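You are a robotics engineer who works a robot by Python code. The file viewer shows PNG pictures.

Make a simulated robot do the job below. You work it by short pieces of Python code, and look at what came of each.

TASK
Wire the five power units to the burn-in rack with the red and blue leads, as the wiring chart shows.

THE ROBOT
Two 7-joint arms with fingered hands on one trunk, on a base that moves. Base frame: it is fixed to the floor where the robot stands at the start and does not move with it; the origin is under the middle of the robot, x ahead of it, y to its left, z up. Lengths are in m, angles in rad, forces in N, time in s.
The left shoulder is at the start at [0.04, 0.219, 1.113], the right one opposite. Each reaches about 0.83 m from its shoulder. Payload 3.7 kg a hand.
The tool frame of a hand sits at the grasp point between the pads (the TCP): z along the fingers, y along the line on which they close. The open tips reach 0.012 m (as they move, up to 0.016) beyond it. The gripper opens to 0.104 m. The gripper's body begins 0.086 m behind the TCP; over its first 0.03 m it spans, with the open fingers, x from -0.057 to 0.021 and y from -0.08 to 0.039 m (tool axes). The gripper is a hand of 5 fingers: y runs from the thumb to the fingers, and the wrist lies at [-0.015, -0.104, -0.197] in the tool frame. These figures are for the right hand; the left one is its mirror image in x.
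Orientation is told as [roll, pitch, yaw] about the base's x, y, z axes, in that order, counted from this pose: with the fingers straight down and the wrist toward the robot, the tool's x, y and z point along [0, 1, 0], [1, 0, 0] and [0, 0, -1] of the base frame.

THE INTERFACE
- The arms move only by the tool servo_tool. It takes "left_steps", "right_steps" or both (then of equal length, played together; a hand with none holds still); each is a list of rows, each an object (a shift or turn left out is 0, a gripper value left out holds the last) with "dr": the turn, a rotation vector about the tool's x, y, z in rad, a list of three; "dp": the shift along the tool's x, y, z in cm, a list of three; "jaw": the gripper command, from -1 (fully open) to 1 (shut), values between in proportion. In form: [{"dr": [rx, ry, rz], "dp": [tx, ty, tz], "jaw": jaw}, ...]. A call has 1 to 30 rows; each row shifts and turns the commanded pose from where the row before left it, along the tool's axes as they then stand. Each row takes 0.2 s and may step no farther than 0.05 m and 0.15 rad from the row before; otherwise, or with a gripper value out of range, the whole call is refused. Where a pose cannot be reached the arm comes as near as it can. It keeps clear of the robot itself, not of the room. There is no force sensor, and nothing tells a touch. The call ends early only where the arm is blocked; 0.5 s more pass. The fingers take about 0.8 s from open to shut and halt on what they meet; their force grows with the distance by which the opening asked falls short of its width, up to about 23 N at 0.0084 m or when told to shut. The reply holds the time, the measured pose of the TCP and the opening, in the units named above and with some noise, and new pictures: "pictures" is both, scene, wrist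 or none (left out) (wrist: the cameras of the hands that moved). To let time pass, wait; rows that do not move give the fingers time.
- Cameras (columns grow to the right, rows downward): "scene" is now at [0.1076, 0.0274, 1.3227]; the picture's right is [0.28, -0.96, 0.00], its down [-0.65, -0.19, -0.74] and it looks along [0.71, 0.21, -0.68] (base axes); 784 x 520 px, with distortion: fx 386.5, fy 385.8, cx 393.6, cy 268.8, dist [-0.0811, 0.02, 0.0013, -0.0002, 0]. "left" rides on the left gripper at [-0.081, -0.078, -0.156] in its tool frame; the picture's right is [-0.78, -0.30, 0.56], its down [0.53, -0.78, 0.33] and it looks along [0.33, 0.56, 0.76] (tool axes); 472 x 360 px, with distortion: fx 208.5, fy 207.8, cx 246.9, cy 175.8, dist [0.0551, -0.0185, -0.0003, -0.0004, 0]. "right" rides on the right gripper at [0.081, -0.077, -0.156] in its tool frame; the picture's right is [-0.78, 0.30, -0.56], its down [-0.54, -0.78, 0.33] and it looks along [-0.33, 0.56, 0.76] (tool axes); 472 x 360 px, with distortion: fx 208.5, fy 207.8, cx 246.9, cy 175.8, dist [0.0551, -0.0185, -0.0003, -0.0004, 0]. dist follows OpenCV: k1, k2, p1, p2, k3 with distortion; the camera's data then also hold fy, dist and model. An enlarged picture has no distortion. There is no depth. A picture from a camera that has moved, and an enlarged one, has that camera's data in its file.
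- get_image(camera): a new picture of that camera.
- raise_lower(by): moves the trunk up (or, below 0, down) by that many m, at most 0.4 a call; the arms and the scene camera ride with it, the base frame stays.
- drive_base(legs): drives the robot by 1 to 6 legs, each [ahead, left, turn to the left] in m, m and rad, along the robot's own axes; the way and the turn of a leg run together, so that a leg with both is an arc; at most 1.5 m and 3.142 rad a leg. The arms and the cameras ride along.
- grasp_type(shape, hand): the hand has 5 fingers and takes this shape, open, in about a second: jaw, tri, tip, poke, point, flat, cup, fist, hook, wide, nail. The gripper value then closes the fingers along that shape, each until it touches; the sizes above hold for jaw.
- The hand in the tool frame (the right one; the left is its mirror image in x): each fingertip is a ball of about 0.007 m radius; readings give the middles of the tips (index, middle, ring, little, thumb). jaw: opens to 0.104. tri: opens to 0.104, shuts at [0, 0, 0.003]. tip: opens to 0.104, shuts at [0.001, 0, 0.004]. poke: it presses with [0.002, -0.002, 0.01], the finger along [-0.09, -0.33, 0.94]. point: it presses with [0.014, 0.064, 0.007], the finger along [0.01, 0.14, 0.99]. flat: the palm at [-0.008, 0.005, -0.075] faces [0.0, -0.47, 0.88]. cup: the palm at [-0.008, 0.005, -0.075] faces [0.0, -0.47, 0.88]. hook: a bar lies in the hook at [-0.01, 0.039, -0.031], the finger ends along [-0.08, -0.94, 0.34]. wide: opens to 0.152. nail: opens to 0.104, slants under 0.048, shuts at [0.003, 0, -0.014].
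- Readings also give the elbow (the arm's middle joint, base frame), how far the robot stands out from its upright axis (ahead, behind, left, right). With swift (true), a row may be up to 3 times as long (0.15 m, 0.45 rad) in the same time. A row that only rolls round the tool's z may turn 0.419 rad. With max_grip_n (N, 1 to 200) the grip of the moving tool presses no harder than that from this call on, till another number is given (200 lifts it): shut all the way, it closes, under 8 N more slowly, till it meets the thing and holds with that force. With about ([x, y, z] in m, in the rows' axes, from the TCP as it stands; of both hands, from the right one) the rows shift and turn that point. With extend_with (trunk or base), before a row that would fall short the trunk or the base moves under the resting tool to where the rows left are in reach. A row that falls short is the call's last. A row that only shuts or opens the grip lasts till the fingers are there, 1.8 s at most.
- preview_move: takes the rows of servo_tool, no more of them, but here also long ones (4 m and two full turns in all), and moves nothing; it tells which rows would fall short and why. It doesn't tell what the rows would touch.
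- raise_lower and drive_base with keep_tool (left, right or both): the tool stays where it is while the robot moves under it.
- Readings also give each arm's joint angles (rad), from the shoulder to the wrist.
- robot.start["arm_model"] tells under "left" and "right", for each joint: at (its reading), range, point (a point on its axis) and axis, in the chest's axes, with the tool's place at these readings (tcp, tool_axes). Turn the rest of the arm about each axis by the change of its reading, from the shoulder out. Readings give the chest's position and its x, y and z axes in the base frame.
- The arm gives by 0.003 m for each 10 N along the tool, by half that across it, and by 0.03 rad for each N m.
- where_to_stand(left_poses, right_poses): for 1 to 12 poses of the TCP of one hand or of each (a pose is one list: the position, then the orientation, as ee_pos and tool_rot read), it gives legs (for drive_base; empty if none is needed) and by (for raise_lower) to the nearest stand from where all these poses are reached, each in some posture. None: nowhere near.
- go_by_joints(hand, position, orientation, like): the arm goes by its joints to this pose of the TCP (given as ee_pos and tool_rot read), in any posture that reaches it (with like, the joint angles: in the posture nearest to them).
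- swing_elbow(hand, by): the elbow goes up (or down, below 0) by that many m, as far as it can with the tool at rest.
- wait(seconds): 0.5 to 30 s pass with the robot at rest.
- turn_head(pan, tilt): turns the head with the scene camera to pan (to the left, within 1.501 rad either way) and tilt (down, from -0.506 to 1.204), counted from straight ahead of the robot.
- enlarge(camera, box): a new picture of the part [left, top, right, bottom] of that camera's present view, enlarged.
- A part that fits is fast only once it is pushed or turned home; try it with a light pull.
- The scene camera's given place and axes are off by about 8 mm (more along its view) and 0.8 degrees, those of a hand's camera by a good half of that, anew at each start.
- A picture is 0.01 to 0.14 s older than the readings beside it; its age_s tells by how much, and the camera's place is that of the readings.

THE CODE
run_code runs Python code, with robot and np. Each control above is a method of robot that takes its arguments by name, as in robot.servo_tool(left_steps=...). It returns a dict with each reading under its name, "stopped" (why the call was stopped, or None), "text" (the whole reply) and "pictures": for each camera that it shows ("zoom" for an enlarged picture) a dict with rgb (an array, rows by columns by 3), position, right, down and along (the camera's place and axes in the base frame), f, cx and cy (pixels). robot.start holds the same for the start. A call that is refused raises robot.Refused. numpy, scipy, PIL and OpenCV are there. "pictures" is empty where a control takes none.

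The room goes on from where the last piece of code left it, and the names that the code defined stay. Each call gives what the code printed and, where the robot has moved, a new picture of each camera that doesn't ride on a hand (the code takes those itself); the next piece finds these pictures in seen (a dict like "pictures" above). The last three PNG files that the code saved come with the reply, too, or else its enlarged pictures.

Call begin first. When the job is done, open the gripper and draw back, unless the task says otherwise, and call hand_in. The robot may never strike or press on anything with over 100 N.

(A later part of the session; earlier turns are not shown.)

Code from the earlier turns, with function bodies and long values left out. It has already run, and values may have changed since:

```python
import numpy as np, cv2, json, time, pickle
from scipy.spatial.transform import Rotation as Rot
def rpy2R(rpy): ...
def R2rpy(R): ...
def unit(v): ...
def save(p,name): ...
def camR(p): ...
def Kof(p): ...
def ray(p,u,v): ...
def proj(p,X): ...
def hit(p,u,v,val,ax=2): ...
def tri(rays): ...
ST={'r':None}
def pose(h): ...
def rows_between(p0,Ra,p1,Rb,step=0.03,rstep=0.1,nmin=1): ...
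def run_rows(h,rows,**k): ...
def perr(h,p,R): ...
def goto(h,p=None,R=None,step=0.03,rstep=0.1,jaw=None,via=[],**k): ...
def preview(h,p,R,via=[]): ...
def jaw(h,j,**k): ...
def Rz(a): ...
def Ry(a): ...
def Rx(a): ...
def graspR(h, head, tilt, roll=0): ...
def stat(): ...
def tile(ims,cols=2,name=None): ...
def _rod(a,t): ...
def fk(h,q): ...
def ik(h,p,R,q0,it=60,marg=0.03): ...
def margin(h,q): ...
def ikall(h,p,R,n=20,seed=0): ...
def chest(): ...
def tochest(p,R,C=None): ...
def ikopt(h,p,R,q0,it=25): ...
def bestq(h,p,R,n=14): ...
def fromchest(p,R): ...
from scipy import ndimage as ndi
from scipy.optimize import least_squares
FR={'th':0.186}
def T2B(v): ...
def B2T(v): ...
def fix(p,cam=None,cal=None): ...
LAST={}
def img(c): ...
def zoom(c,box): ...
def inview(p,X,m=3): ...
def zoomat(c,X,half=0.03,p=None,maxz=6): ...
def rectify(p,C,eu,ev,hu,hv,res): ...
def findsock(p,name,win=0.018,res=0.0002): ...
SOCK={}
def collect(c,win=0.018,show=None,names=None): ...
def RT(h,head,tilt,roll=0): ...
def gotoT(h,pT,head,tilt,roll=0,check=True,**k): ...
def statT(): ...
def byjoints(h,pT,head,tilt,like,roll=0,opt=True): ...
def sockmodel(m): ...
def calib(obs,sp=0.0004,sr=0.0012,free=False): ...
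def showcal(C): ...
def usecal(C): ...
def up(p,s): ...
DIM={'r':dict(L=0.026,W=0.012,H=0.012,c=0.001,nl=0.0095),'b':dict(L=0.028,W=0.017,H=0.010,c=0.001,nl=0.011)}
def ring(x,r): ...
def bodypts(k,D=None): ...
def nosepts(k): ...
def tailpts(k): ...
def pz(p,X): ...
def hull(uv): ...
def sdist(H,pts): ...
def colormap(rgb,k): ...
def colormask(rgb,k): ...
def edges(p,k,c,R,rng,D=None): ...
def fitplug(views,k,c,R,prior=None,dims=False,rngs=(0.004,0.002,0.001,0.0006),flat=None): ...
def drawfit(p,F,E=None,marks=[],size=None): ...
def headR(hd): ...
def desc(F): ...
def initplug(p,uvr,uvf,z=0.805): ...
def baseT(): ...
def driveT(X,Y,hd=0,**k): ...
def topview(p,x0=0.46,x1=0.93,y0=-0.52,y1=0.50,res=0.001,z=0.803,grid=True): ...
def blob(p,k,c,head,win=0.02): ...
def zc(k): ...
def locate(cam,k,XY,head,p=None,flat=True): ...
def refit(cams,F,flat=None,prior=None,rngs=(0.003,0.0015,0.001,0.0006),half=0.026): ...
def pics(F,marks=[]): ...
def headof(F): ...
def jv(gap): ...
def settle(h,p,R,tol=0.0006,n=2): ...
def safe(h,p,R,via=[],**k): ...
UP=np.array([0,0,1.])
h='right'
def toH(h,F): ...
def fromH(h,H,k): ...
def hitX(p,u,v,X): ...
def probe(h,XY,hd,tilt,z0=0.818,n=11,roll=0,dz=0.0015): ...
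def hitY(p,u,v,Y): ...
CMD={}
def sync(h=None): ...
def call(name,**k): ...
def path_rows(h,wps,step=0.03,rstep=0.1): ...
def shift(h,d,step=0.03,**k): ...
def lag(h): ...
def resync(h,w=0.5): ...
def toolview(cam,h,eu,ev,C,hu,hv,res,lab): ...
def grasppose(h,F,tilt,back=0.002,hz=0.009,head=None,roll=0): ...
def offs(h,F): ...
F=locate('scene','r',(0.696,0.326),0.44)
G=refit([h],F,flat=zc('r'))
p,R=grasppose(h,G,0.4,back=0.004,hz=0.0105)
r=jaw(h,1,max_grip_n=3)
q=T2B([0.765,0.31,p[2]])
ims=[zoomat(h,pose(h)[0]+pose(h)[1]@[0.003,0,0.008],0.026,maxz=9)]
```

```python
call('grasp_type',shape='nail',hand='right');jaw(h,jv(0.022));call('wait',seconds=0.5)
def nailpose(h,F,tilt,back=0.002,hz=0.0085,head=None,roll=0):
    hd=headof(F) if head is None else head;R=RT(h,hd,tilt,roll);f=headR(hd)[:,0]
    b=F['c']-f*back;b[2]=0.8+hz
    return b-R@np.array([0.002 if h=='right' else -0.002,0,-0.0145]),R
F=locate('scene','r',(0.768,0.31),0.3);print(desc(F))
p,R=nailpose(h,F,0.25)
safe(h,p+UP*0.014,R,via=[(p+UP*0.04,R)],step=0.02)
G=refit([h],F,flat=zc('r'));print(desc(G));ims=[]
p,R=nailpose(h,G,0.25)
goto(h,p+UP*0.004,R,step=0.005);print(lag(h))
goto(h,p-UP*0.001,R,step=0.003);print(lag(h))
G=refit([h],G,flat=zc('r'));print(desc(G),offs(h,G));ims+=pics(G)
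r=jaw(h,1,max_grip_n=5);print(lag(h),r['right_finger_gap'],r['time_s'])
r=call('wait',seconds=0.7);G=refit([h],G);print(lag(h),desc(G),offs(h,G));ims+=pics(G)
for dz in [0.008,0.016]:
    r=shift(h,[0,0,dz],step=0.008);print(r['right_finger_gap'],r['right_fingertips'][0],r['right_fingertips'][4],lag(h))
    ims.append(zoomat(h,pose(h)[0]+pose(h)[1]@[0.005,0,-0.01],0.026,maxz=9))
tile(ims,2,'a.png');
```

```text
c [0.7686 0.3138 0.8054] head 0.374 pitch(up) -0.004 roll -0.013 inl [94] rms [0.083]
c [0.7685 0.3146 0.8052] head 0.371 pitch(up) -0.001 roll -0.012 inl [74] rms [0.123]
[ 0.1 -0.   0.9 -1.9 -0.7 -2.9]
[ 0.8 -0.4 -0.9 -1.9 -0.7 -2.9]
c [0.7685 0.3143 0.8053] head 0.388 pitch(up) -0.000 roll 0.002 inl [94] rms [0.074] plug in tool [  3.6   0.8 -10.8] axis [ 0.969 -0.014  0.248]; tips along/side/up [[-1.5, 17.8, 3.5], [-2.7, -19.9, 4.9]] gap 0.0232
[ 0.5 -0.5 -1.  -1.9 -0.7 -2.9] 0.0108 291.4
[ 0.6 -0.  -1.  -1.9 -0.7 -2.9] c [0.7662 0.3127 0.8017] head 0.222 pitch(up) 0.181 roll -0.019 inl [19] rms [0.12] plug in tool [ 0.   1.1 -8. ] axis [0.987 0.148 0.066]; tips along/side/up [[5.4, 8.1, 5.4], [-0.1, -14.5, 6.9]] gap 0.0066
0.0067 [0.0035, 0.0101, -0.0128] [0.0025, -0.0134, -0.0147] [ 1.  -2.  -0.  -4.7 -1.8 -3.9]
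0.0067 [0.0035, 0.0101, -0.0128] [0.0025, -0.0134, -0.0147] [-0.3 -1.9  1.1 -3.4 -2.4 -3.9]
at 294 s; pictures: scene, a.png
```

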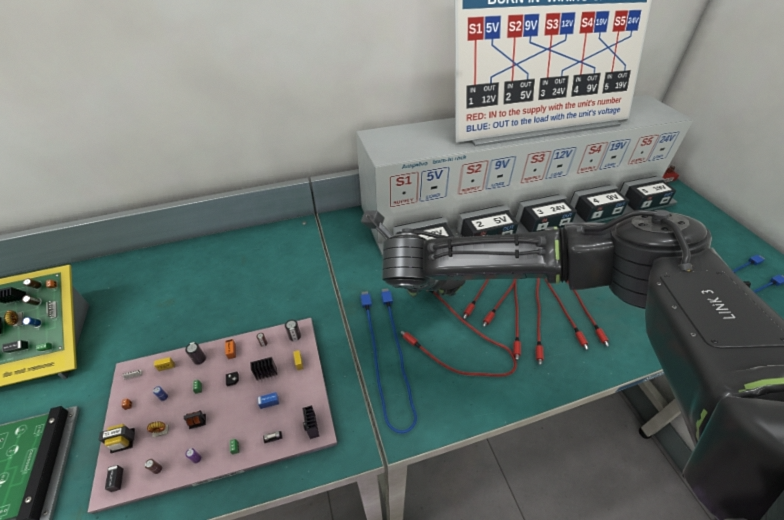

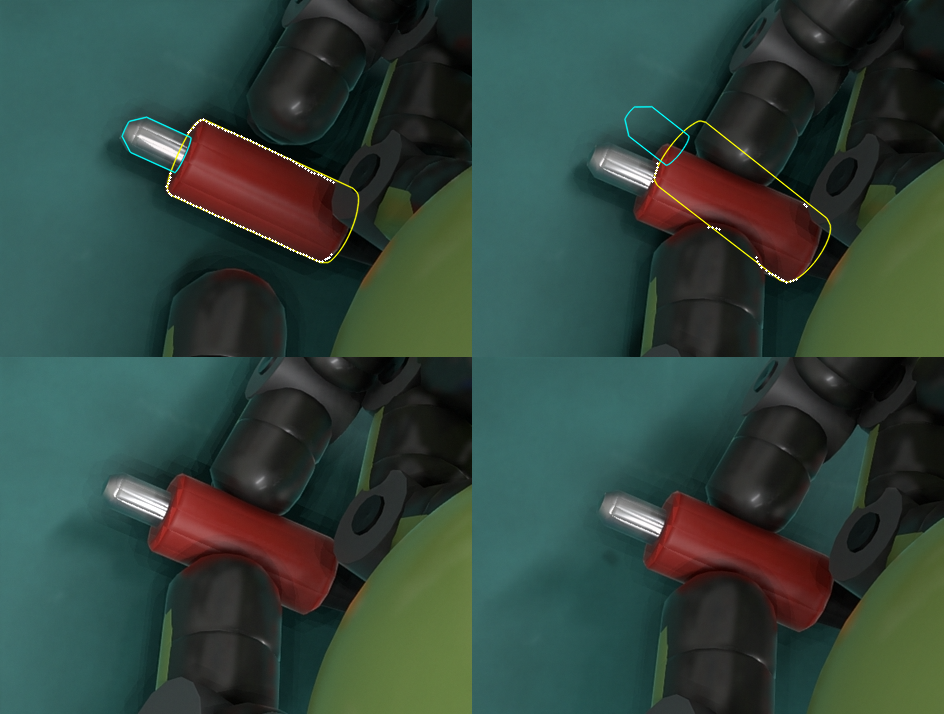

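```python
lib10 = r'''
def multifit(vs,k,c,R,spread=0.004,prior=None,flat=None,n=7):
    best=None
    ds=[np.zeros(3)]+[s*spread*R[:,i] for i in(1,0,2) for s in(-1,1)]
    for d in ds[:n]:
        G=fitplug(vs,k,c+d,R,flat=flat,prior=prior,rngs=(0.003,0.002,0.001,0.0006))
        sc=sum(G['inl'])
        if best is None or sc>best[0]: best=(sc,G)
        if min(G['inl'])>95: break
    G=best[1];G['views']=vs;return G
def look(cams,F,half=0.026,**k):
    vs=[zoomat(c,F['c']+F['R'][:,0]*0.004,half,maxz=9) for c in cams]
    return multifit(vs,F['k'],F['c'],F['R'],**k)
def toH(h,F): p,R=pose(h); return R.T@(F['c']-p),R.T@F['R']
def fromH(h,H,k): p,R=pose(h); return dict(c=p+R@H[0],R=R@H[1],k=k,D=DIM[k])
def nominalH(h,tilt,k='r',back=0.004):
    R=graspR(h,0,tilt);return np.array([0.002 if h=='right' else -0.002,-0.001,-0.0145])+R.T@np.array([back,0,-0.003]),R.T
'''
open('lib10.py','w').write(lib10); exec(lib10)
gotoT(h,[0.74,0.33,0.86],1.0,0.25,step=0.015)
gotoT('left',[0.80,0.56,0.95],-1.6,1.2);call('wait',seconds=0.5)
F=fromH(h,nominalH(h,0.25),'r')
G1=look([h],F);print(desc(G1),offs(h,G1))
G=look([h,'left'],G1);print(desc(G),offs(h,G))
tile(pics(G)+[LAST['left']],3,'a.png');
```

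```text
PREVIEW left [0.8, 0.56, 0.95] -1.6 left hand would fall short: row 4, 5 (row 4: joint 1, 7 at its end (1 is at the shoulder); short by 0.053 m and 0.105 rad; another posture of the arm reaches the last pose; with extend_with the robot looks for a place from which the rows are in reach)
c [0.738  0.329  0.8677] head 1.029 pitch(up) 0.068 roll 0.001 inl [89] rms [0.067] plug in tool [-0.5 -1.1 -8.9] axis [ 0.984 -0.025  0.178]; tips along/side/up [[3.0, 11.2, 4.6], [2.3, -12.3, 6.3]] gap 0.0067
c [0.738  0.329  0.8677] head 1.030 pitch(up) 0.069 roll 0.001 inl [88, 0] rms [0.062 9.   ] plug in tool [-0.5 -1.1 -8.9] axis [ 0.984 -0.026  0.177]; tips along/side/up [[3.0, 11.2, 4.6], [2.3, -12.3, 6.3]] gap 0.0067
at 298 s; pictures: scene, a.png
```

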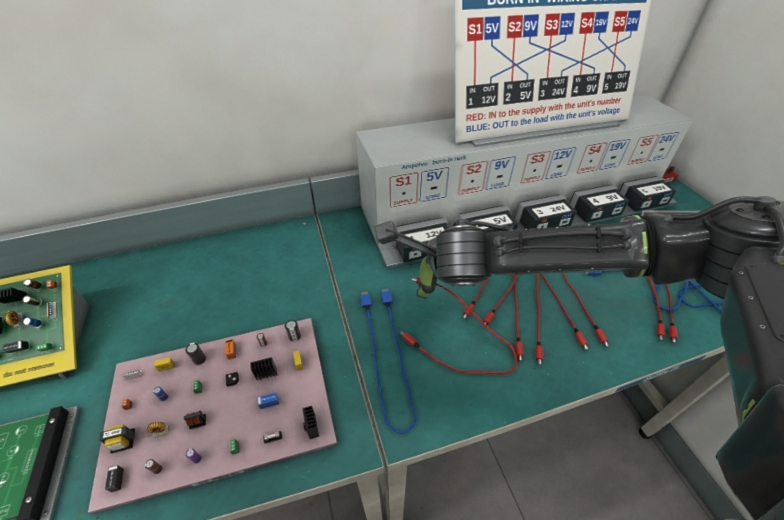

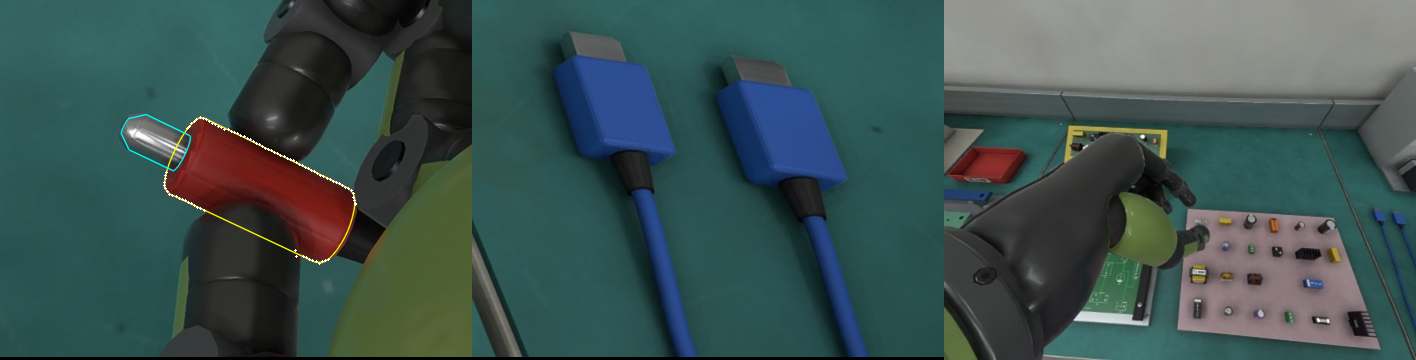

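```python
statT()
byjoints('left',[0.78,0.62,1.0],-1.6,1.1,[1.02,0.9,-1.31,1.67,1.98,-0.3,0.54])
gotoT('left',[0.80,0.56,0.95],-1.6,1.2);call('wait',seconds=0.5);statT()
G=look([h,'left'],G1);print(desc(G),offs(h,G))
Gd=fitplug(G['views'],'r',G['c'],G['R'],dims=True,rngs=(0.001,0.0006));print(desc(Gd),Gd['D'])
tile(pics(G)+[LAST['left']],3,'a.png');
```

```text
left [0.6204 0.8504 1.1   ] head -1.203 tilt 0.606 roll -0.003 gap 0.0199 q [ 0.13  2.51 -0.43  2.28  0.17  0.09  2.92] elb [0.24 0.96 1.43]
right [0.7404 0.3307 0.8592] head 1.004 tilt 0.247 roll -0.002 gap 0.0067 q [ 1.38  0.86 -1.75  1.9   0.62 -1.22  1.95] elb [0.46 0.1  1.13]
base [0.2148 0.5418] -0.006 out [0.577, 0.336, 0.486, 0.514] chest z 1.1738 t 297.5
like [ 1.28  0.9  -1.47  1.66  1.8  -0.28  0.82] 0.0 0.8512158273107133
left [0.8001 0.5591 0.9489] head -1.605 tilt 1.197 roll -0.005 gap 0.0199 q [ 1.08  0.69 -1.36  1.49  1.87 -0.2   0.64] elb [0.48 0.95 1.06]
right [0.7397 0.3308 0.8598] head 1.006 tilt 0.246 roll 0.000 gap 0.0067 q [ 1.4   0.86 -1.77  1.9   0.63 -1.21  1.96] elb [0.47 0.09 1.13]
base [0.2148 0.5418] -0.006 out [0.633, 0.336, 0.477, 0.516] chest z 1.1738 t 303.4
c [0.7399 0.3349 0.8715] head 1.028 pitch(up) 0.101 roll 0.017 inl [50, 73] rms [0.109 0.108] plug in tool [  6.3  -2.  -10.5] axis [ 0.989 -0.022  0.144]; tips along/side/up [[-3.3, 12.1, 1.8], [-4.1, -11.4, 3.6]] gap 0.0067
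c [0.74   0.3352 0.8718] head 1.041 pitch(up) 0.107 roll 0.016 inl [53, 77] rms [0.074 0.093] {'L': np.float64(0.02459297980825711), 'W': np.float64(0.011546212839317945), 'H': np.float64(0.0118), 'c': np.float64(-8.283961259323061e-07), 'nl': 0.009}
at 303 s; pictures: scene, a.png
```

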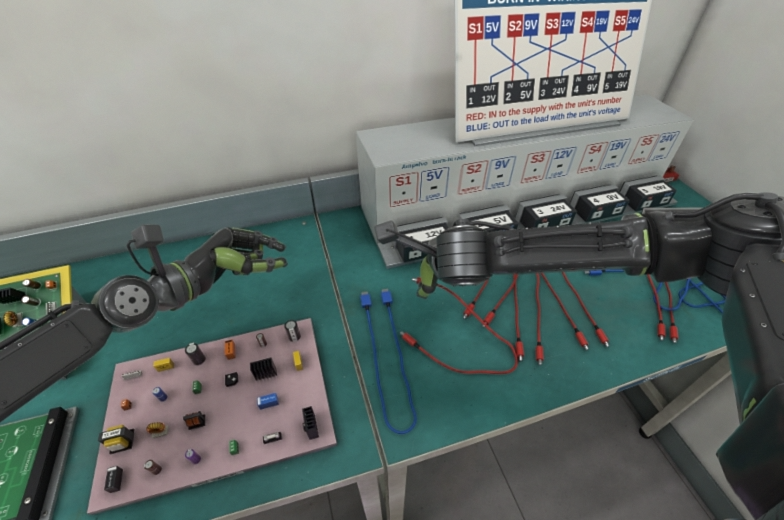

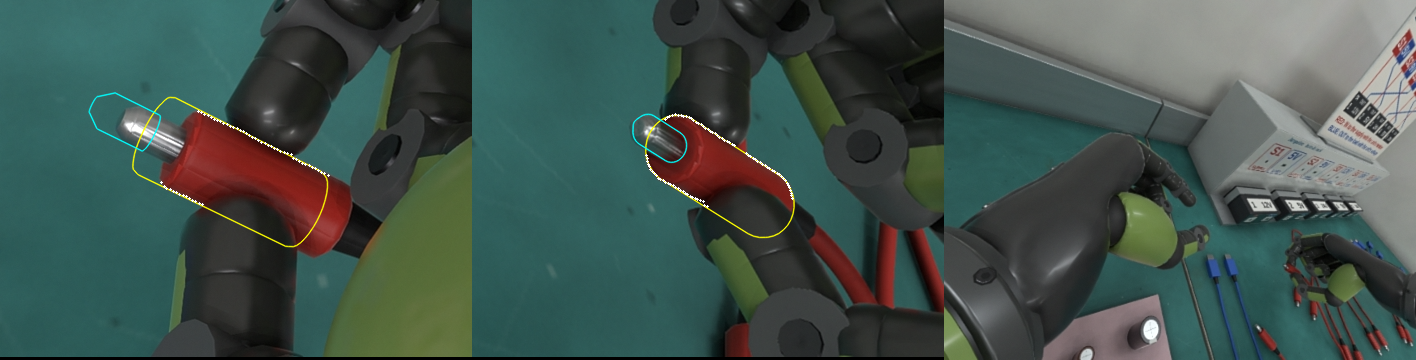

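```python
vs=G['views']
A=multifit([vs[0]],'r',G1['c'],G1['R']);B=multifit([vs[1]],'r',G['c'],G['R']);print(desc(A));print(desc(B))
X,e=tri([(v['position'],unit(F['c']-v['position'])) for v,F in zip(vs,(A,B))]);print(B2T(X),e)
print('dist ratio',[np.linalg.norm(X-v['position'])/np.linalg.norm(F['c']-v['position']) for v,F in zip(vs,(A,B))])
G=fitplug(vs,'r',X,A['R'],rngs=(0.0015,0.001,0.0006));G['views']=vs;print(desc(G),offs(h,G))
Gd=fitplug(vs,'r',G['c'],G['R'],dims=True,rngs=(0.001,0.0006));Gd['views']=vs;print(desc(Gd),Gd['D'])
tile(pics(A)+pics(B)+pics(Gd),2,'a.png');
```

```text
c [0.7387 0.3298 0.8678] head 1.032 pitch(up) 0.093 roll 0.003 inl [88] rms [0.067]
c [0.7403 0.3279 0.8674] head 1.016 pitch(up) 0.083 roll 0.019 inl [78] rms [0.103]
[0.7394 0.3297 0.8681] [0.0008288101802778963, 0.0008288101802776551]
dist ratio [np.float64(0.9999115639141511), np.float64(0.995303472034714)]
c [0.7376 0.3311 0.8711] head 1.037 pitch(up) 0.125 roll 0.015 inl [71, 43] rms [0.12  0.119] plug in tool [  1.9  -1.9 -11.2] axis [ 0.992 -0.031  0.121]; tips along/side/up [[1.0, 12.0, 1.8], [0.5, -11.5, 3.6]] gap 0.0067
c [0.7378 0.3313 0.8713] head 1.043 pitch(up) 0.117 roll 0.014 inl [87, 43] rms [0.064 0.08 ] {'L': np.float64(0.024935830325180146), 'W': np.float64(0.011525550248638675), 'H': np.float64(0.0118), 'c': np.float64(0.000288938290051489), 'nl': 0.009}
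at 303 s; pictures: a.png
```

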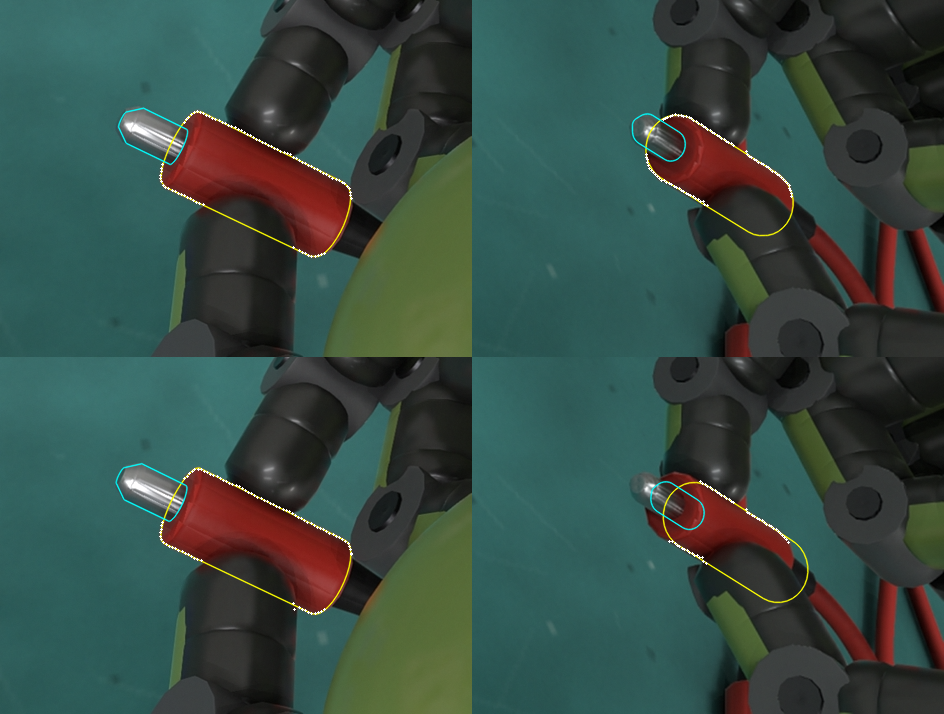

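```python
H=toH(h,A);ims=[]
for f in [9,15,23]:
    r=jaw(h,1,max_grip_n=f);r=call('wait',seconds=1.0)
    A=look([h],fromH(h,H,'r'));print(f,desc(A),offs(h,A));ims+=pics(A)
    if A['inl'][0]<50: break
    H=toH(h,A)
    if r['right_finger_gap']<0.005: break
tile(ims,3,'a.png');
```

```text
9 c [0.738  0.3307 0.8679] head 1.044 pitch(up) 0.104 roll 0.004 inl [81] rms [0.1] plug in tool [ 0.8 -1.2 -8.1] axis [ 0.989 -0.038  0.141]; tips along/side/up [[2.5, 8.6, 6.4], [1.1, -12.8, 6.9]] gap 0.0064
15 c [0.7382 0.3308 0.8678] head 1.052 pitch(up) 0.115 roll 0.009 inl [80] rms [0.102] plug in tool [ 1.1 -1.1 -7.9] axis [ 0.99  -0.046  0.13 ]; tips along/side/up [[2.2, 8.5, 6.5], [1.3, -12.0, 6.9]] gap 0.0057
23 c [0.7382 0.3307 0.8674] head 0.996 pitch(up) 0.076 roll -0.004 inl [82] rms [0.1] plug in tool [ 0.9 -1.1 -7.6] axis [0.986 0.01  0.169]; tips along/side/up [[1.9, 9.1, 5.3], [0.6, -12.0, 7.3]] gap 0.0051
at 308 s; pictures: scene, a.png
```

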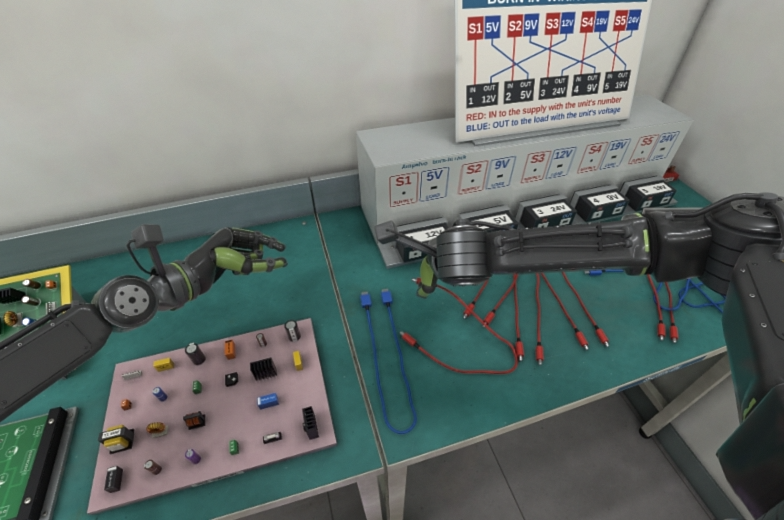

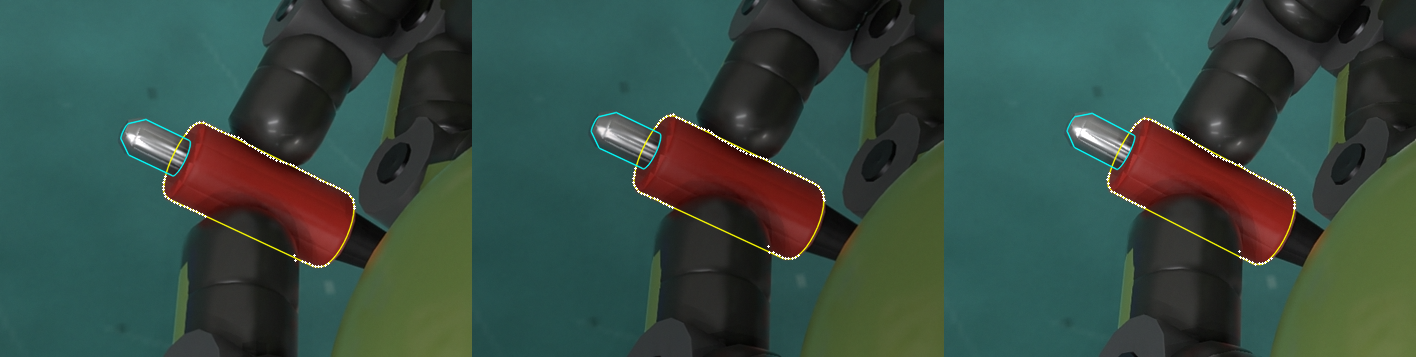

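```python
lib11 = r'''
def EX(): return T2B([1,0,0])
def handfor(h,H,k,sock,dist,off=(0,0),roll=0):
    if k=='r':
        ax=H[1][:,0];tl=np.arctan2(ax[2],abs(ax[0]));Rn=RT(h,0,tl,roll);a=Rn@ax;v=np.cross(a,EX())
        R=Rot.from_rotvec(v/max(np.linalg.norm(v),1e-9)*np.arcsin(np.linalg.norm(v))).as_matrix()@Rn
    else: R=headR(0)@H[1].T
    c=SOCK[sock]-EX()*(dist+DIM[k]['L']/2+DIM[k]['nl'])+T2B([0,off[0],off[1]])
    return c-R@H[0],R
def register(v,sock,win=0.005):
    b,im=findsock(v,sock,win)
    if b is None: return None
    o=dict(v);u=unit(SOCK[sock]-v['position']);d=SOCK[sock]-b[1];d-=u*(d@u);o['position']=v['position']+d;o['reg']=d;return o
def rel(F,sock):
    x=B2T(F['R'][:,0]);y=B2T(F['R'][:,1])
    return 'tip-sock %s yaw %.3f pitch %.3f roll %.3f inl %s'%((B2T(F['tip']-SOCK[sock])*1000).round(1),np.arctan2(x[1],x[0]),np.arcsin(x[2]),np.arcsin(y[2]),F['inl'])
'''
open('lib11.py','w').write(lib11); exec(lib11)
jaw(h,1,max_grip_n=15)
p,R=handfor(h,H,'r','I1',0.03);safe(h,p,R,step=0.015)
A=look([h],fromH(h,H,'r'));H=toH(h,A);print(rel(A,'I1'),offs(h,A))
p,R=handfor(h,H,'r','I1',0.010);safe(h,p,R,step=0.01);call('wait',seconds=0.5);print(lag(h))
A=look([h],fromH(h,H,'r'));H=toH(h,A);print(rel(A,'I1'),offs(h,A))
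gotoT('left',[0.78,0.50,0.90],-1.5,1.15);call('wait',seconds=0.5);statT()
v=zoomat('left',SOCK['I1']-EX()*0.015,0.03,maxz=9);vr=register(v,'I1');print(None if vr is None else vr['reg'])
B=multifit([vr or v],'r',A['c'],A['R']);print(rel(B,'I1'))
tile(pics(A,[SOCK['I1']])+[LAST[h]]+pics(B,[SOCK['I1']])+[LAST['left']],2,'a.png');
```

```text
tip-sock [-29.6   1.   -2.3] yaw 0.022 pitch -0.031 roll 0.003 inl [76] plug in tool [ 0.4  0.8 -5.4] axis [ 0.979 -0.009  0.202]; tips along/side/up [[1.5, 7.2, 7.6], [0.6, -13.9, 9.6]] gap 0.0048
!! goto err right [ 0.0015 -0.002   0.0017] [-0.0001  0.0005  0.0001]
[ 1.2 -2.5  1.4 -1.   2.5 -1.9]
tip-sock [-10.7   3.   -0. ] yaw 0.001 pitch 0.004 roll 0.006 inl [71] plug in tool [ 1.2  0.3 -6.6] axis [ 0.98  -0.009  0.201]; tips along/side/up [[1.0, 7.7, 6.3], [0.0, -13.4, 8.3]] gap 0.0048
left [0.7804 0.5007 0.8996] head -1.504 tilt 1.151 roll -0.002 gap 0.0199 q [ 1.52  0.45 -2.19  1.55  2.35  0.43  0.64] elb [0.54 0.88 1.15]
right [0.818 0.31  0.821] head -0.007 tilt 0.206 roll 0.002 gap 0.0048 q [ 1.3   0.34 -1.63  1.08  0.83 -1.67  2.46] elb [0.54 0.23 1.09]
base [0.2148 0.5419] -0.006 out [0.62, 0.336, 0.421, 0.376] chest z 1.1718 t 314.8
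[0.0004 0.0002 0.0001]
tip-sock [-11.2  10.2   8.3] yaw 0.515 pitch 0.357 roll -0.085 inl [42]
at 315 s; pictures: scene, a.png
```

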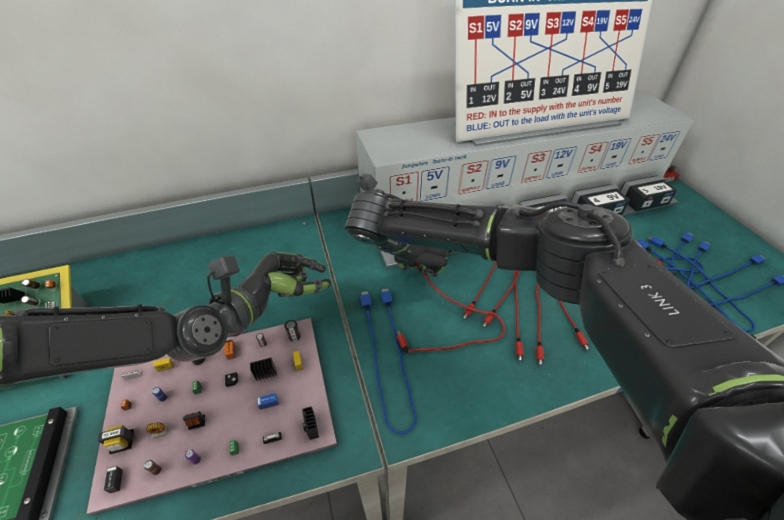

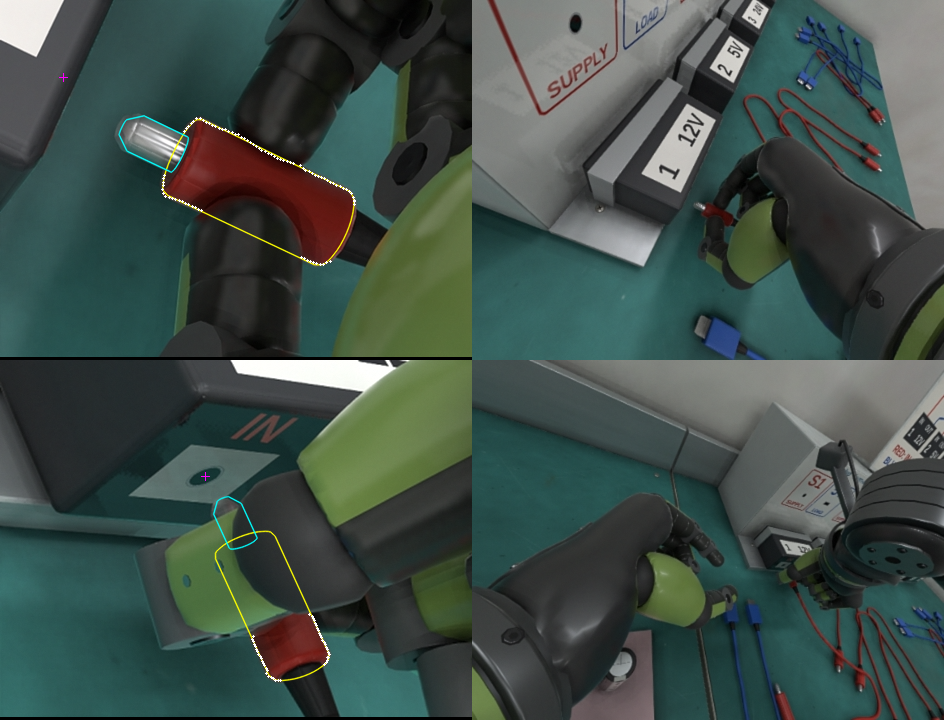

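```python
def sideR(h,yaw=0,pitch=0):
    B=np.array([[-1,0,0],[0,0,-1],[0,-1,0.]]).T if h=='left' else np.array([[1,0,0],[0,0,-1],[0,1,0.]]).T
    s=1 if h=='left' else -1
    return Rz(FR['th']+s*yaw)@Rx(s*pitch)@B
Rl=sideR('left',0.2,0.0);cam=np.array([-0.081,-0.078,-0.156])
pl=T2B([0.825,0.66,0.96])-Rl@cam;print(B2T(pl))
print(preview('left',pl,Rl)['text'])
for yw in [0,0.2,0.4,0.6]:
    Rl=sideR('left',yw,0.0);pl=T2B([0.825,0.66,0.96])-Rl@cam;pc,Rc=tochest(pl,Rl);print(yw,B2T(pl),[ (q.round(2),round(m,2)) for q,m in [bestq('left',pc,Rc)] if q is not None])
```

```text
[0.7766 0.491  0.882 ]
every row is in reach
left fingertips at the last pose, as now bent (base frame): [[0.671, 0.626, 0.865], [0.643, 0.669, 0.885], [0.626, 0.672, 0.889], [0.612, 0.673, 0.89], [0.67, 0.627, 0.9]]
0 [0.744 0.504 0.882] [(array([ 1.15,  0.51, -1.48,  1.29, -1.03,  0.8 , -1.21]), 0.91)]
0.2 [0.7766 0.491  0.882 ] [(array([ 1.07,  0.47, -1.36,  1.31, -1.3 ,  0.7 , -0.91]), 0.87)]
0.4 [0.8111 0.4848 0.882 ] [(array([ 1.16,  0.43, -1.52,  1.3 , -1.43,  0.49, -0.58]), 0.84)]
0.6 [0.8462 0.4855 0.882 ] [(array([ 1.19,  0.38, -1.57,  1.27, -1.79,  0.41, -0.1 ]), 0.78)]
at 315 s; pictures: scene
```

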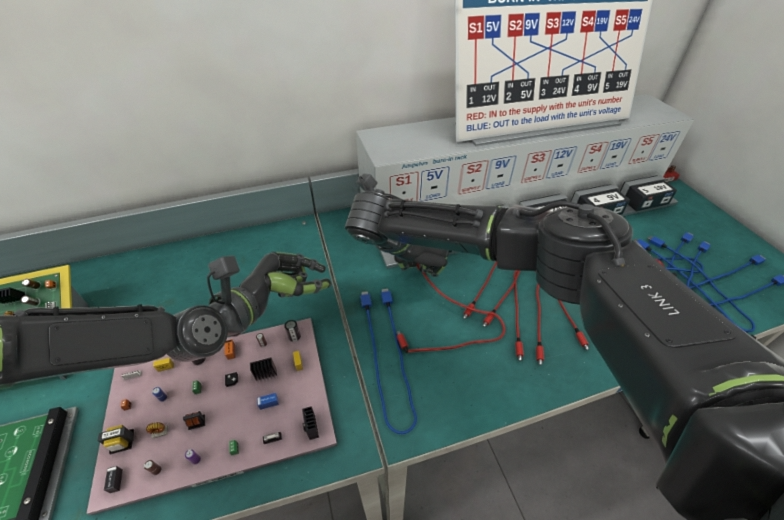

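```python
Rl=sideR('left',0.4,0.0);pl=T2B([0.815,0.64,0.99])-Rl@cam
safe('left',pl,Rl,via=[(pl+UP*0.04+T2B([0,0.03,0]),Rl)]);call('wait',seconds=0.5);statT()
A=look([h],fromH(h,H,'r'));H=toH(h,A);print(rel(A,'I1'),offs(h,A))
v=zoomat('left',SOCK['I1']-EX()*0.015,0.03,maxz=9);vr=register(v,'I1');print(None if vr is None else vr['reg'])
tile(pics(A,[SOCK['I1']])+[drawfit(vr or v,A,None,[SOCK['I1']]),v,LAST['left']],2,'a.png');
```

```text
left [0.8005 0.465  0.9129] head -0.776 tilt 1.571 roll -1.571 gap 0.0199 q [ 1.57  0.34 -2.11  1.38  2.46 -0.17  2.28] elb [0.56 0.85 1.16]
right [0.8207 0.309  0.8226] head -0.007 tilt 0.206 roll 0.002 gap 0.0048 q [ 1.3   0.34 -1.63  1.08  0.83 -1.66  2.45] elb [0.54 0.24 1.09]
base [0.2148 0.5418] -0.006 out [0.621, 0.335, 0.386, 0.375] chest z 1.1723 t 319.9
tip-sock [-9.2  2.2 -0.1] yaw 0.006 pitch 0.006 roll 0.013 inl [74] plug in tool [-0.3 -0.2 -5.4] axis [ 0.98  -0.013  0.199]; tips along/side/up [[2.2, 8.2, 7.7], [1.4, -12.9, 9.7]] gap 0.0048
None
at 320 s; pictures: scene, a.png
```

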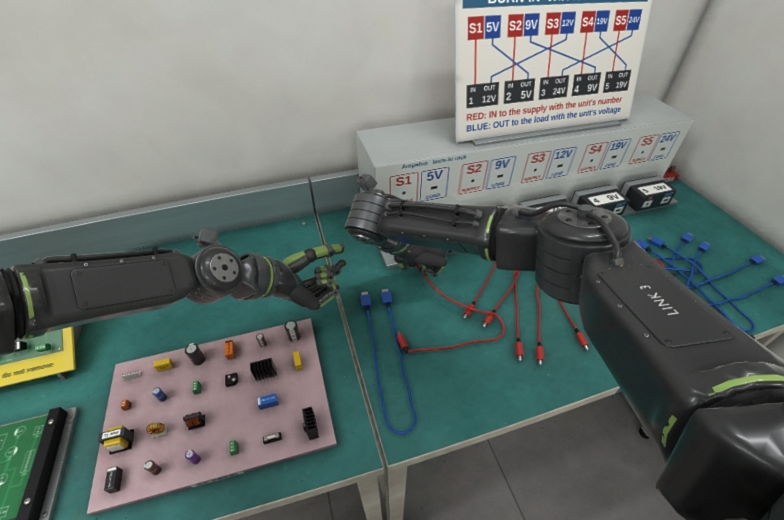

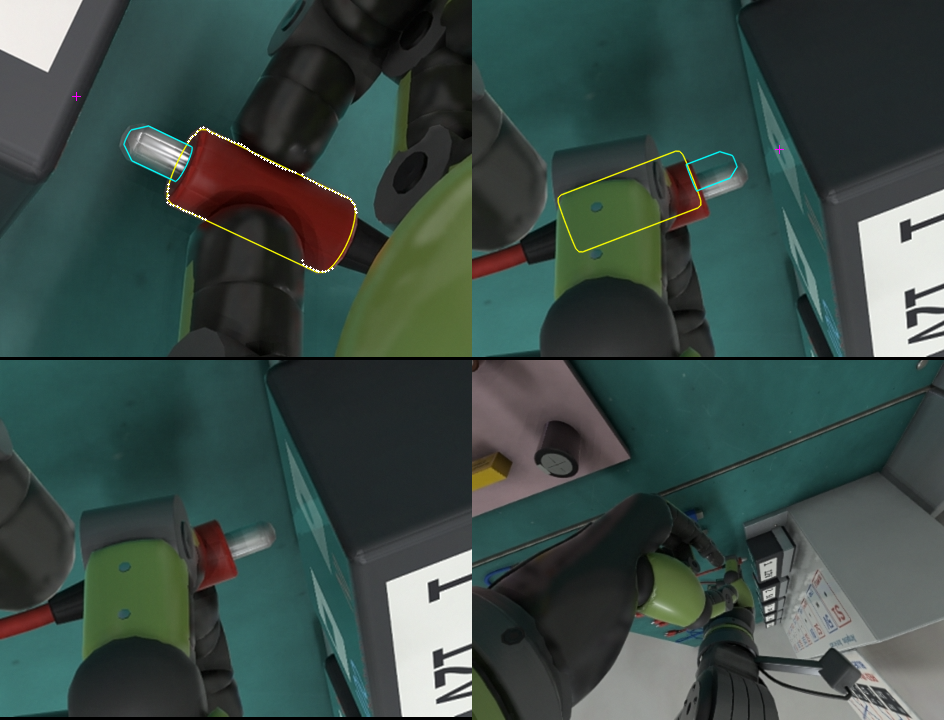

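```python
lib12 = r'''
def findlabel(p,i,z,res=0.0002):
    C=SOCK[f'I{i}']+T2B([0.02,-0.03,0]);C[2]=z
    im,X=rectify(p,C,T2B([0,-1,0]),T2B([-1,0,0]),0.05,0.025,res);XT=B2T(X)
    g=im.min(2).astype(np.float32);g=cv2.GaussianBlur(g,(0,0),1.0);hi=np.percentile(g,97)
    m=ndi.binary_fill_holes(g>0.62*hi);m=ndi.binary_opening(m,iterations=5);lab,n=ndi.label(m)
    if n==0: return None,im
    k=1+int(np.argmax(ndi.sum(m,lab,range(1,n+1))));m=lab==k;s=ndi.find_objects(lab)[k-1];out={}
    def edge(G,M,coord,sign):
        vals=[]
        for a in range(G.shape[0]):
            j=np.where(M[a])[0]
            if len(j)<15: continue
            j=j[0] if sign<0 else j[-1]
            if j<9 or j>G.shape[1]-10: continue
            seg=G[a,j-7:j+8];seg=seg if sign>0 else seg[::-1]
            h_,l_=seg[:2].mean(),seg[-2:].mean()
            if h_<0.75*hi or l_>0.6*h_ or l_<3: continue
            t=np.clip((seg-l_)/(h_-l_),0,1).sum()-7.5
            vals.append(np.interp(j+sign*t,np.arange(G.shape[1]),coord[a]))
        if len(vals)<25: return None
        vals=np.array(vals);med=np.median(vals);ok=np.abs(vals-med)<0.0003
        return (float(vals[ok].mean()),int(ok.sum())) if ok.sum()>=25 else None
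    out['yl']=edge(g,m,XT[...,1],-1);out['yr']=edge(g,m,XT[...,1],1);out['xb']=edge(g.T,m.T,XT[...,0].T,-1);out['xf']=edge(g.T,m.T,XT[...,0].T,1)
    return out,im
'''
open('lib12.py','w').write(lib12); exec(lib12)
LOBS=[];ims=[]
def labelobs(cam,units,z0=0.848):
    p=img(cam);regs=[]
    for k in SOCK:
        if inview(p,SOCK[k],8) and (cam=='scene' or np.linalg.norm(SOCK[k]-p['position'])<0.45):
            o_=register(zoomat(cam,SOCK[k],0.03,p),k,0.004)
            if o_ is not None: regs.append((k,o_['reg']))
    print(cam,[(k,(B2T(d)*1000).round(1)) for k,d in regs])
    for i in units:
        C_=SOCK[f'I{i}']+T2B([0.02,-0.03,0.02])
        if not inview(p,C_,20): continue
        v=zoomat(cam,C_,0.048,p);o_,im=findlabel(v,i,z0);ims.append(im)
        if o_: 
            I=B2T(SOCK[f'I{i}']);print(i,B2T(v['position']-C_).round(3),{k:(None if x is None else (round((x[0]-I[1 if k[0]=='y' else 0])*1000,2),x[1])) for k,x in o_.items()});LOBS.append((cam,i,v,o_,regs))
labelobs('right',[1,2]);labelobs('left',[1,2]);labelobs('scene',[4,5])
tile(ims,3,'a.png');
```

```text
right [('S1', array([ 0.4,  0.7, -0.4]))]
1 [-0.006  0.108  0.144] {'yl': (np.float64(8.09), 156), 'yr': None, 'xb': (np.float64(37.6), 436), 'xf': (np.float64(6.29), 437)}
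2 [-0.006  0.258  0.144] {'yl': (np.float64(2.57), 156), 'yr': None, 'xb': (np.float64(37.55), 413), 'xf': (np.float64(6.2), 413)}
left [('S1', array([-0. ,  0. , -0.1])), ('L1', array([-0. ,  0. , -0.1]))]
1 [-0.055  0.363  0.139] {'yl': (np.float64(-0.11), 156), 'yr': None, 'xb': (np.float64(39.2), 399), 'xf': (np.float64(7.78), 399)}
2 [-0.055  0.514  0.139] {'yl': (np.float64(-5.92), 153), 'yr': None, 'xb': (np.float64(39.28), 369), 'xf': (np.float64(7.83), 370)}
scene [('S1', array([-0. ,  1.1, -0.6])), ('L1', array([ 0. ,  1. , -0.6])), ('S2', array([ 0.2,  1. , -0.6])), ('L2', array([ 0.1,  0.9, -0.7])), ('S3', array([ 0.2,  0.8, -0.7])), ('L3', array([ 0.1,  0.6, -0.7])), ('O4', array([-0.1,  0.5, -0.8])), ('S4', array([ 0.2,  0.6, -0.6])), ('L4', array([ 0. ,  0.5, -0.7])), ('I5', array([ 0. ,  0.5, -0.7])), ('O5', array([ 0. ,  0.4, -0.7])), ('S5', array([ 0. ,  0.4, -0.7])), ('L5', array([ 0.1,  0.4, -0.6]))]
4 [-0.549  0.689  0.527] {'yl': (np.float64(4.16), 151), 'yr': None, 'xb': (np.float64(43.14), 420), 'xf': (np.float64(12.39), 420)}
5 [-0.549  0.84   0.527] {'yl': (np.float64(2.46), 152), 'yr': None, 'xb': (np.float64(43.14), 411), 'xf': (np.float64(12.38), 412)}
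at 320 s; pictures: a.png
```

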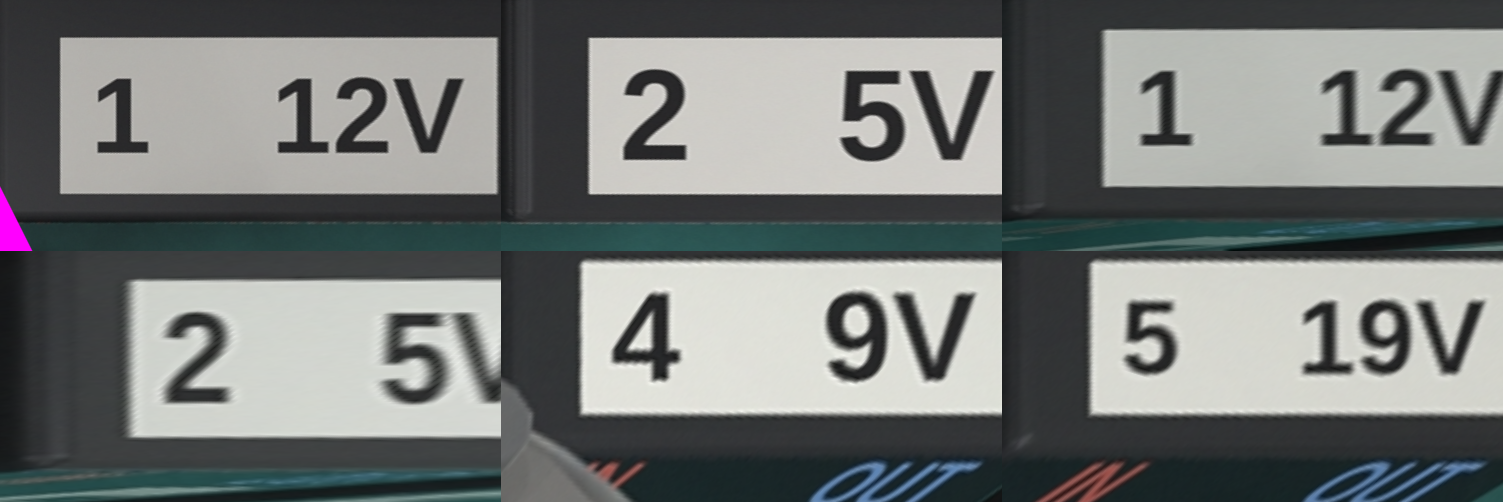

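```python
for cam,i,v,o_,regs in LOBS:
    v2=dict(v);d=np.mean([d for k,d in regs],0);v2['position']=v['position']+d
    o_,im=findlabel(v2,i,0.8534);I=B2T(SOCK[f'I{i}']);print(cam,i,{k:(None if x is None else float(round((x[0]-I[1 if k[0]=='y' else 0])*1000,2))) for k,x in o_.items()})
```

```text
right 1 {'yl': 11.55, 'yr': -72.44, 'xb': 37.04, 'xf': 6.99}
right 2 {'yl': 12.33, 'yr': -71.9, 'xb': 36.99, 'xf': 6.9}
left 1 {'yl': 13.01, 'yr': -71.37, 'xb': 36.26, 'xf': 6.07}
left 2 {'yl': 13.36, 'yr': -71.26, 'xb': 36.33, 'xf': 6.11}
scene 4 {'yl': 12.38, 'yr': -72.07, 'xb': 36.62, 'xf': 6.22}
scene 5 {'yl': 12.43, 'yr': -72.13, 'xb': 36.62, 'xf': 6.21}
at 320 s; pictures: none, as the robot has not moved
```

```python
lib13 = r'''
LAB=dict(yl=0.0121,yr=-0.0721,xf=0.0062,xb=0.0363);ZL=0.8533
USED=set()
def regcam(cam,near,nl=2,ns=2,verbose=False):
    p=img(cam);o=p['position'];cons=[];got=[]
    def ang(X): return np.linalg.norm(np.array(X)-near)
    us=sorted(range(1,6),key=lambda i:ang(SOCK[f'I{i}']+T2B([0.02,-0.03,0.025])));n=0
    for i in us[:3]:
        I=B2T(SOCK[f'I{i}']);C_=T2B([I[0]+0.021,I[1]-0.03,ZL])
        if not inview(p,C_,10) or n>=nl: continue
        v=zoomat(cam,C_,0.046,p);e,im=findlabel(v,i,ZL)
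        if not e: continue
        m=0
        for k,x in e.items():
            if x is None: continue
            ax=1 if k[0]=='y' else 0;mod=I[ax]+LAB[k]
            if abs(x[0]-mod)>0.0025*np.linalg.norm(o-C_)/abs(o[2]-ZL): continue
            P=B2T(C_);P[ax]=x[0];Q=B2T(C_);Q[ax]=mod;cons.append((unit(T2B(P)-o),T2B(Q),T2B([1,0,0] if ax else [0,1,0])));m+=1
        if m>=2: n+=1
        got.append(f'lab{i}:{m}')
    n=0
    for k in sorted(SOCK,key=lambda k:ang(SOCK[k]))[:6]:
        d=B2T(unit(SOCK[k]-o))
        if k in USED or n>=ns or d[0]<0.17 or not inview(p,SOCK[k],8): continue
        b,im=findsock(zoomat(cam,SOCK[k],0.03,p),k,0.003/max(d[0],0.4))
        if b is None: continue
        for l in(T2B([0,1,0]),UP): cons.append((unit(b[1]-o),SOCK[k],l))
        n+=1;got.append(k)
    def res(x):
        Rw=Rot.from_rotvec(x[3:]*0.0015).as_matrix();oo=o+x[:3]*0.0007
        return np.r_[[(Q-oo)@unit(np.cross(Rw@d,l))/0.00015 for d,Q,l in cons],x]
    s=least_squares(res,np.zeros(6),loss='soft_l1',f_scale=2.0);t=s.x[:3]*0.0007;Rw=Rot.from_rotvec(s.x[3:]*0.0015).as_matrix()
    sh=t+(Rw-np.eye(3))@(near-o)
    info='%s %s shift %s res %.2f'%(cam,got,(B2T(sh)*1000).round(1),np.abs(res(s.x)[:len(cons)]).max()*0.15 if cons else 0)
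    if verbose: print(info)
    def ap(v):
        w={k:x for k,x in v.items() if k[0]!='_'};w['position']=v['position']+t
        for k in('right','down','along'): w[k]=Rw@v[k]
        return w
    return ap,sh,p,info
def fit2(views,k,c,R,sig=0.3,rngs=(0.003,0.002,0.001,0.0006),prior=None):
    c=np.array(c,float);R=np.array(R);vs=[{a:b for a,b in v.items()} for v in views];n=len(vs);off=np.zeros((n,2))
    for p in vs: p['_M']=camR(p);p['_c']=(p['cx'],p['cy'])
    for rng in rngs:
        Es=[edges(p,k,c,R,rng) for p in vs]
        def up(x): return c+x[:3]*1e-3,R@Rot.from_rotvec(x[3:6]*0.05).as_matrix(),np.vstack([[0,0],x[6:].reshape(-1,2)])
        def res(x,raw=False):
            cc,RR,do=up(x);X=bodypts(k)@RR.T+cc
            e=[sdist(hull(pz(p,X)+d*s/1000),E)/s*1000 for p,(E,s),d in zip(vs,Es,do)]
            if raw: return e
            o=e+[x[:6]*0.003,np.repeat(((off+do)[1:]/sig).ravel(),16)*0.05]
            if k=='r': o.append(x[3:4])
            if prior: o.append(prior(cc,RR))
            return np.concatenate(o)
        def jac(x):
            f=res(x);return np.array([(res(x+np.eye(len(x))[i]*2e-3)-f)/2e-3 for i in range(len(x))]).T
        s=least_squares(res,np.zeros(4+2*n),jac=jac,loss='cauchy',f_scale=max(0.08,rng*1000/5),max_nfev=25)
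        e=res(s.x,True);c,R,do=up(s.x);off+=do
        for p,(E,sc),d in zip(vs,Es,do): p['cx']+=d[0]*sc/1000;p['cy']+=d[1]*sc/1000
    D=DIM[k]
    return dict(c=c,R=R,D=D,k=k,inl=[int((np.abs(x)<0.2).sum()) for x in e],rms=[float(np.sqrt(np.mean(x[np.abs(x)<0.3]**2))) if (np.abs(x)<0.3).any() else 9 for x in e],E=[E for E,s in Es],tip=c+R[:,0]*(D['L']/2+D['nl']),views=vs,off=off)
def joint(views,A,sig=0.3,ds=(0,-0.002,0.002,-0.004,0.004),prior=None):
    u=unit(A['c']-views[0]['position']);best=None
    for d in ds:
        G=fit2(views,A['k'],A['c']+u*d,A['R'],sig,rngs=(0.0015,0.001,0.0006),prior=prior);sc=G['inl'][0]+2*sum(G['inl'][1:])
        if best is None or sc>best[0]: best=(sc,G)
    return best[1]
def measure(h,cam2,H,k,sock,verbose=True):
    F=fromH(h,H,k);near=SOCK[sock]-EX()*0.015
    ap,sh,p,i1=regcam(h,near);v1=ap(zoomat(h,F['c']+F['R'][:,0]*0.006,0.026,p,maxz=9))
    ap2,sh2,p2,i2=regcam(cam2,near);v2=ap2(zoomat(cam2,F['c']+F['R'][:,0]*0.012,0.026,p2,maxz=9))
    A=multifit([v1],k,F['c']+sh,F['R'],spread=0.003);G=joint([v1,v2],A);G['sh']=sh
    Hn=toH(h,dict(c=G['c']-sh,R=G['R']))
    if verbose: print(i1,'|',i2);print('  ',rel(G,sock),'off',G['off'][1].round(2),'H',(Hn[0]*1000).round(1),Hn[1][:,0].round(3))
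    return G,Hn
def drawfit(p,F,E=None,marks=[],size=None):
    im=p['rgb'].copy();p['_M']=camR(p);k=F['k']
    for pts,col in((bodypts(k,F['D']),(255,255,0)),(nosepts(k),(0,255,255))):
        P=hull(pz(p,pts@F['R'].T+F['c']))[0];cv2.polylines(im,[np.round(P*16).astype(np.int32)],True,col,1,cv2.LINE_AA,4)
    if E is not None:
        for e in E: cv2.circle(im,tuple(np.round(e).astype(int)),1,(255,255,255),-1)
    for X in marks: cv2.circle(im,tuple(np.round(pz(p,np.array([X]))[0]).astype(int)),3,(255,0,255),-1)
    if size or im.shape[1]>472: im=cv2.resize(im,size or (472,314),interpolation=cv2.INTER_AREA)
    return im
'''
open('lib13.py','w').write(lib13); exec(lib13)
t0=time.time();G,H=measure(h,'left',H,'r','I1');print(time.time()-t0)
tile(pics(G,[SOCK['I1']]),2,'a.png');
```

```text
right ['lab1:4', 'lab2:4', 'S1'] shift [-0.4  1.6  0.2] res 0.12 | left ['lab1:4', 'lab2:4', 'S1', 'L1'] shift [-0.  -0.3  0. ] res 0.09
   tip-sock [-8.8  5.2  3.5] yaw 0.003 pitch 0.020 roll 0.026 inl [62, 25] off [0.22 0.36] H [ 1.1 -1.7 -8.3] [ 0.983 -0.011  0.185]
14.656213998794556
at 320 s; pictures: a.png
```

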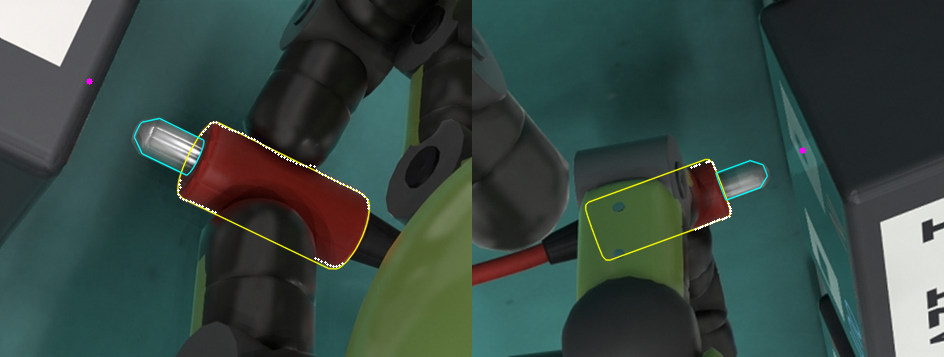

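```python
def correct(h,G,sock,dist,rot=True,step=0.004):
    k=G['k'];p,R=CMD[h]
    if k=='r': v=np.cross(G['R'][:,0],EX())
    else: v=Rot.from_matrix(headR(0)@G['R'].T).as_rotvec()
    if not rot or np.linalg.norm(v)<0.015: v=v*0
    Q=Rot.from_rotvec(v).as_matrix();tipm=G['tip'];pm=pose(h)[0]+G.get('sh',0)
    d=(SOCK[sock]-EX()*dist)-(pm+Q@(tipm-pm))
    goto(h,p+d,Q@R,step=step,rstep=0.03)
for i in range(2):
    correct(h,G,'I1',0.004);call('wait',seconds=0.5);G,H=measure(h,'left',H,'r','I1');print(lag(h))
    if np.abs(B2T(G['tip']-SOCK['I1'])[1:]).max()<0.0006: break
tile(pics(G,[SOCK['I1']]),2,'a.png');
```

```text
!! goto err right [ 0.0006 -0.0029  0.0012] [ 0.0011  0.004  -0.0063]
right ['lab1:4', 'lab2:4', 'S1'] shift [ 0.8  2.  -0.1] res 0.12 | left ['lab1:4', 'lab2:4', 'S1', 'L1'] shift [-0.  -0.3  0. ] res 0.09
   tip-sock [-4.2  1.   0.6] yaw 0.013 pitch 0.018 roll 0.023 inl [55, 25] off [0.23 0.35] H [ 1.5 -0.3 -9.7] [ 0.986 -0.02   0.168]
[-0.1 -2.7  1.   1.8  3.7 -5.3]
right ['lab1:4', 'lab2:4', 'S1'] shift [-0.2  1.8  0.2] res 0.12 | left ['lab1:4', 'lab2:4', 'S1', 'L1'] shift [-0.  -0.3  0. ] res 0.09
   tip-sock [-3.7 -0.4 -0.6] yaw 0.000 pitch 0.003 roll 0.029 inl [54, 23] off [0.12 0.33] H [ 1.9 -1.7 -7.8] [ 0.986 -0.025  0.168]
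[-0.7 -1.2  0.2 -2.4  5.7 -1. ]
at 323 s; pictures: scene, a.png
```

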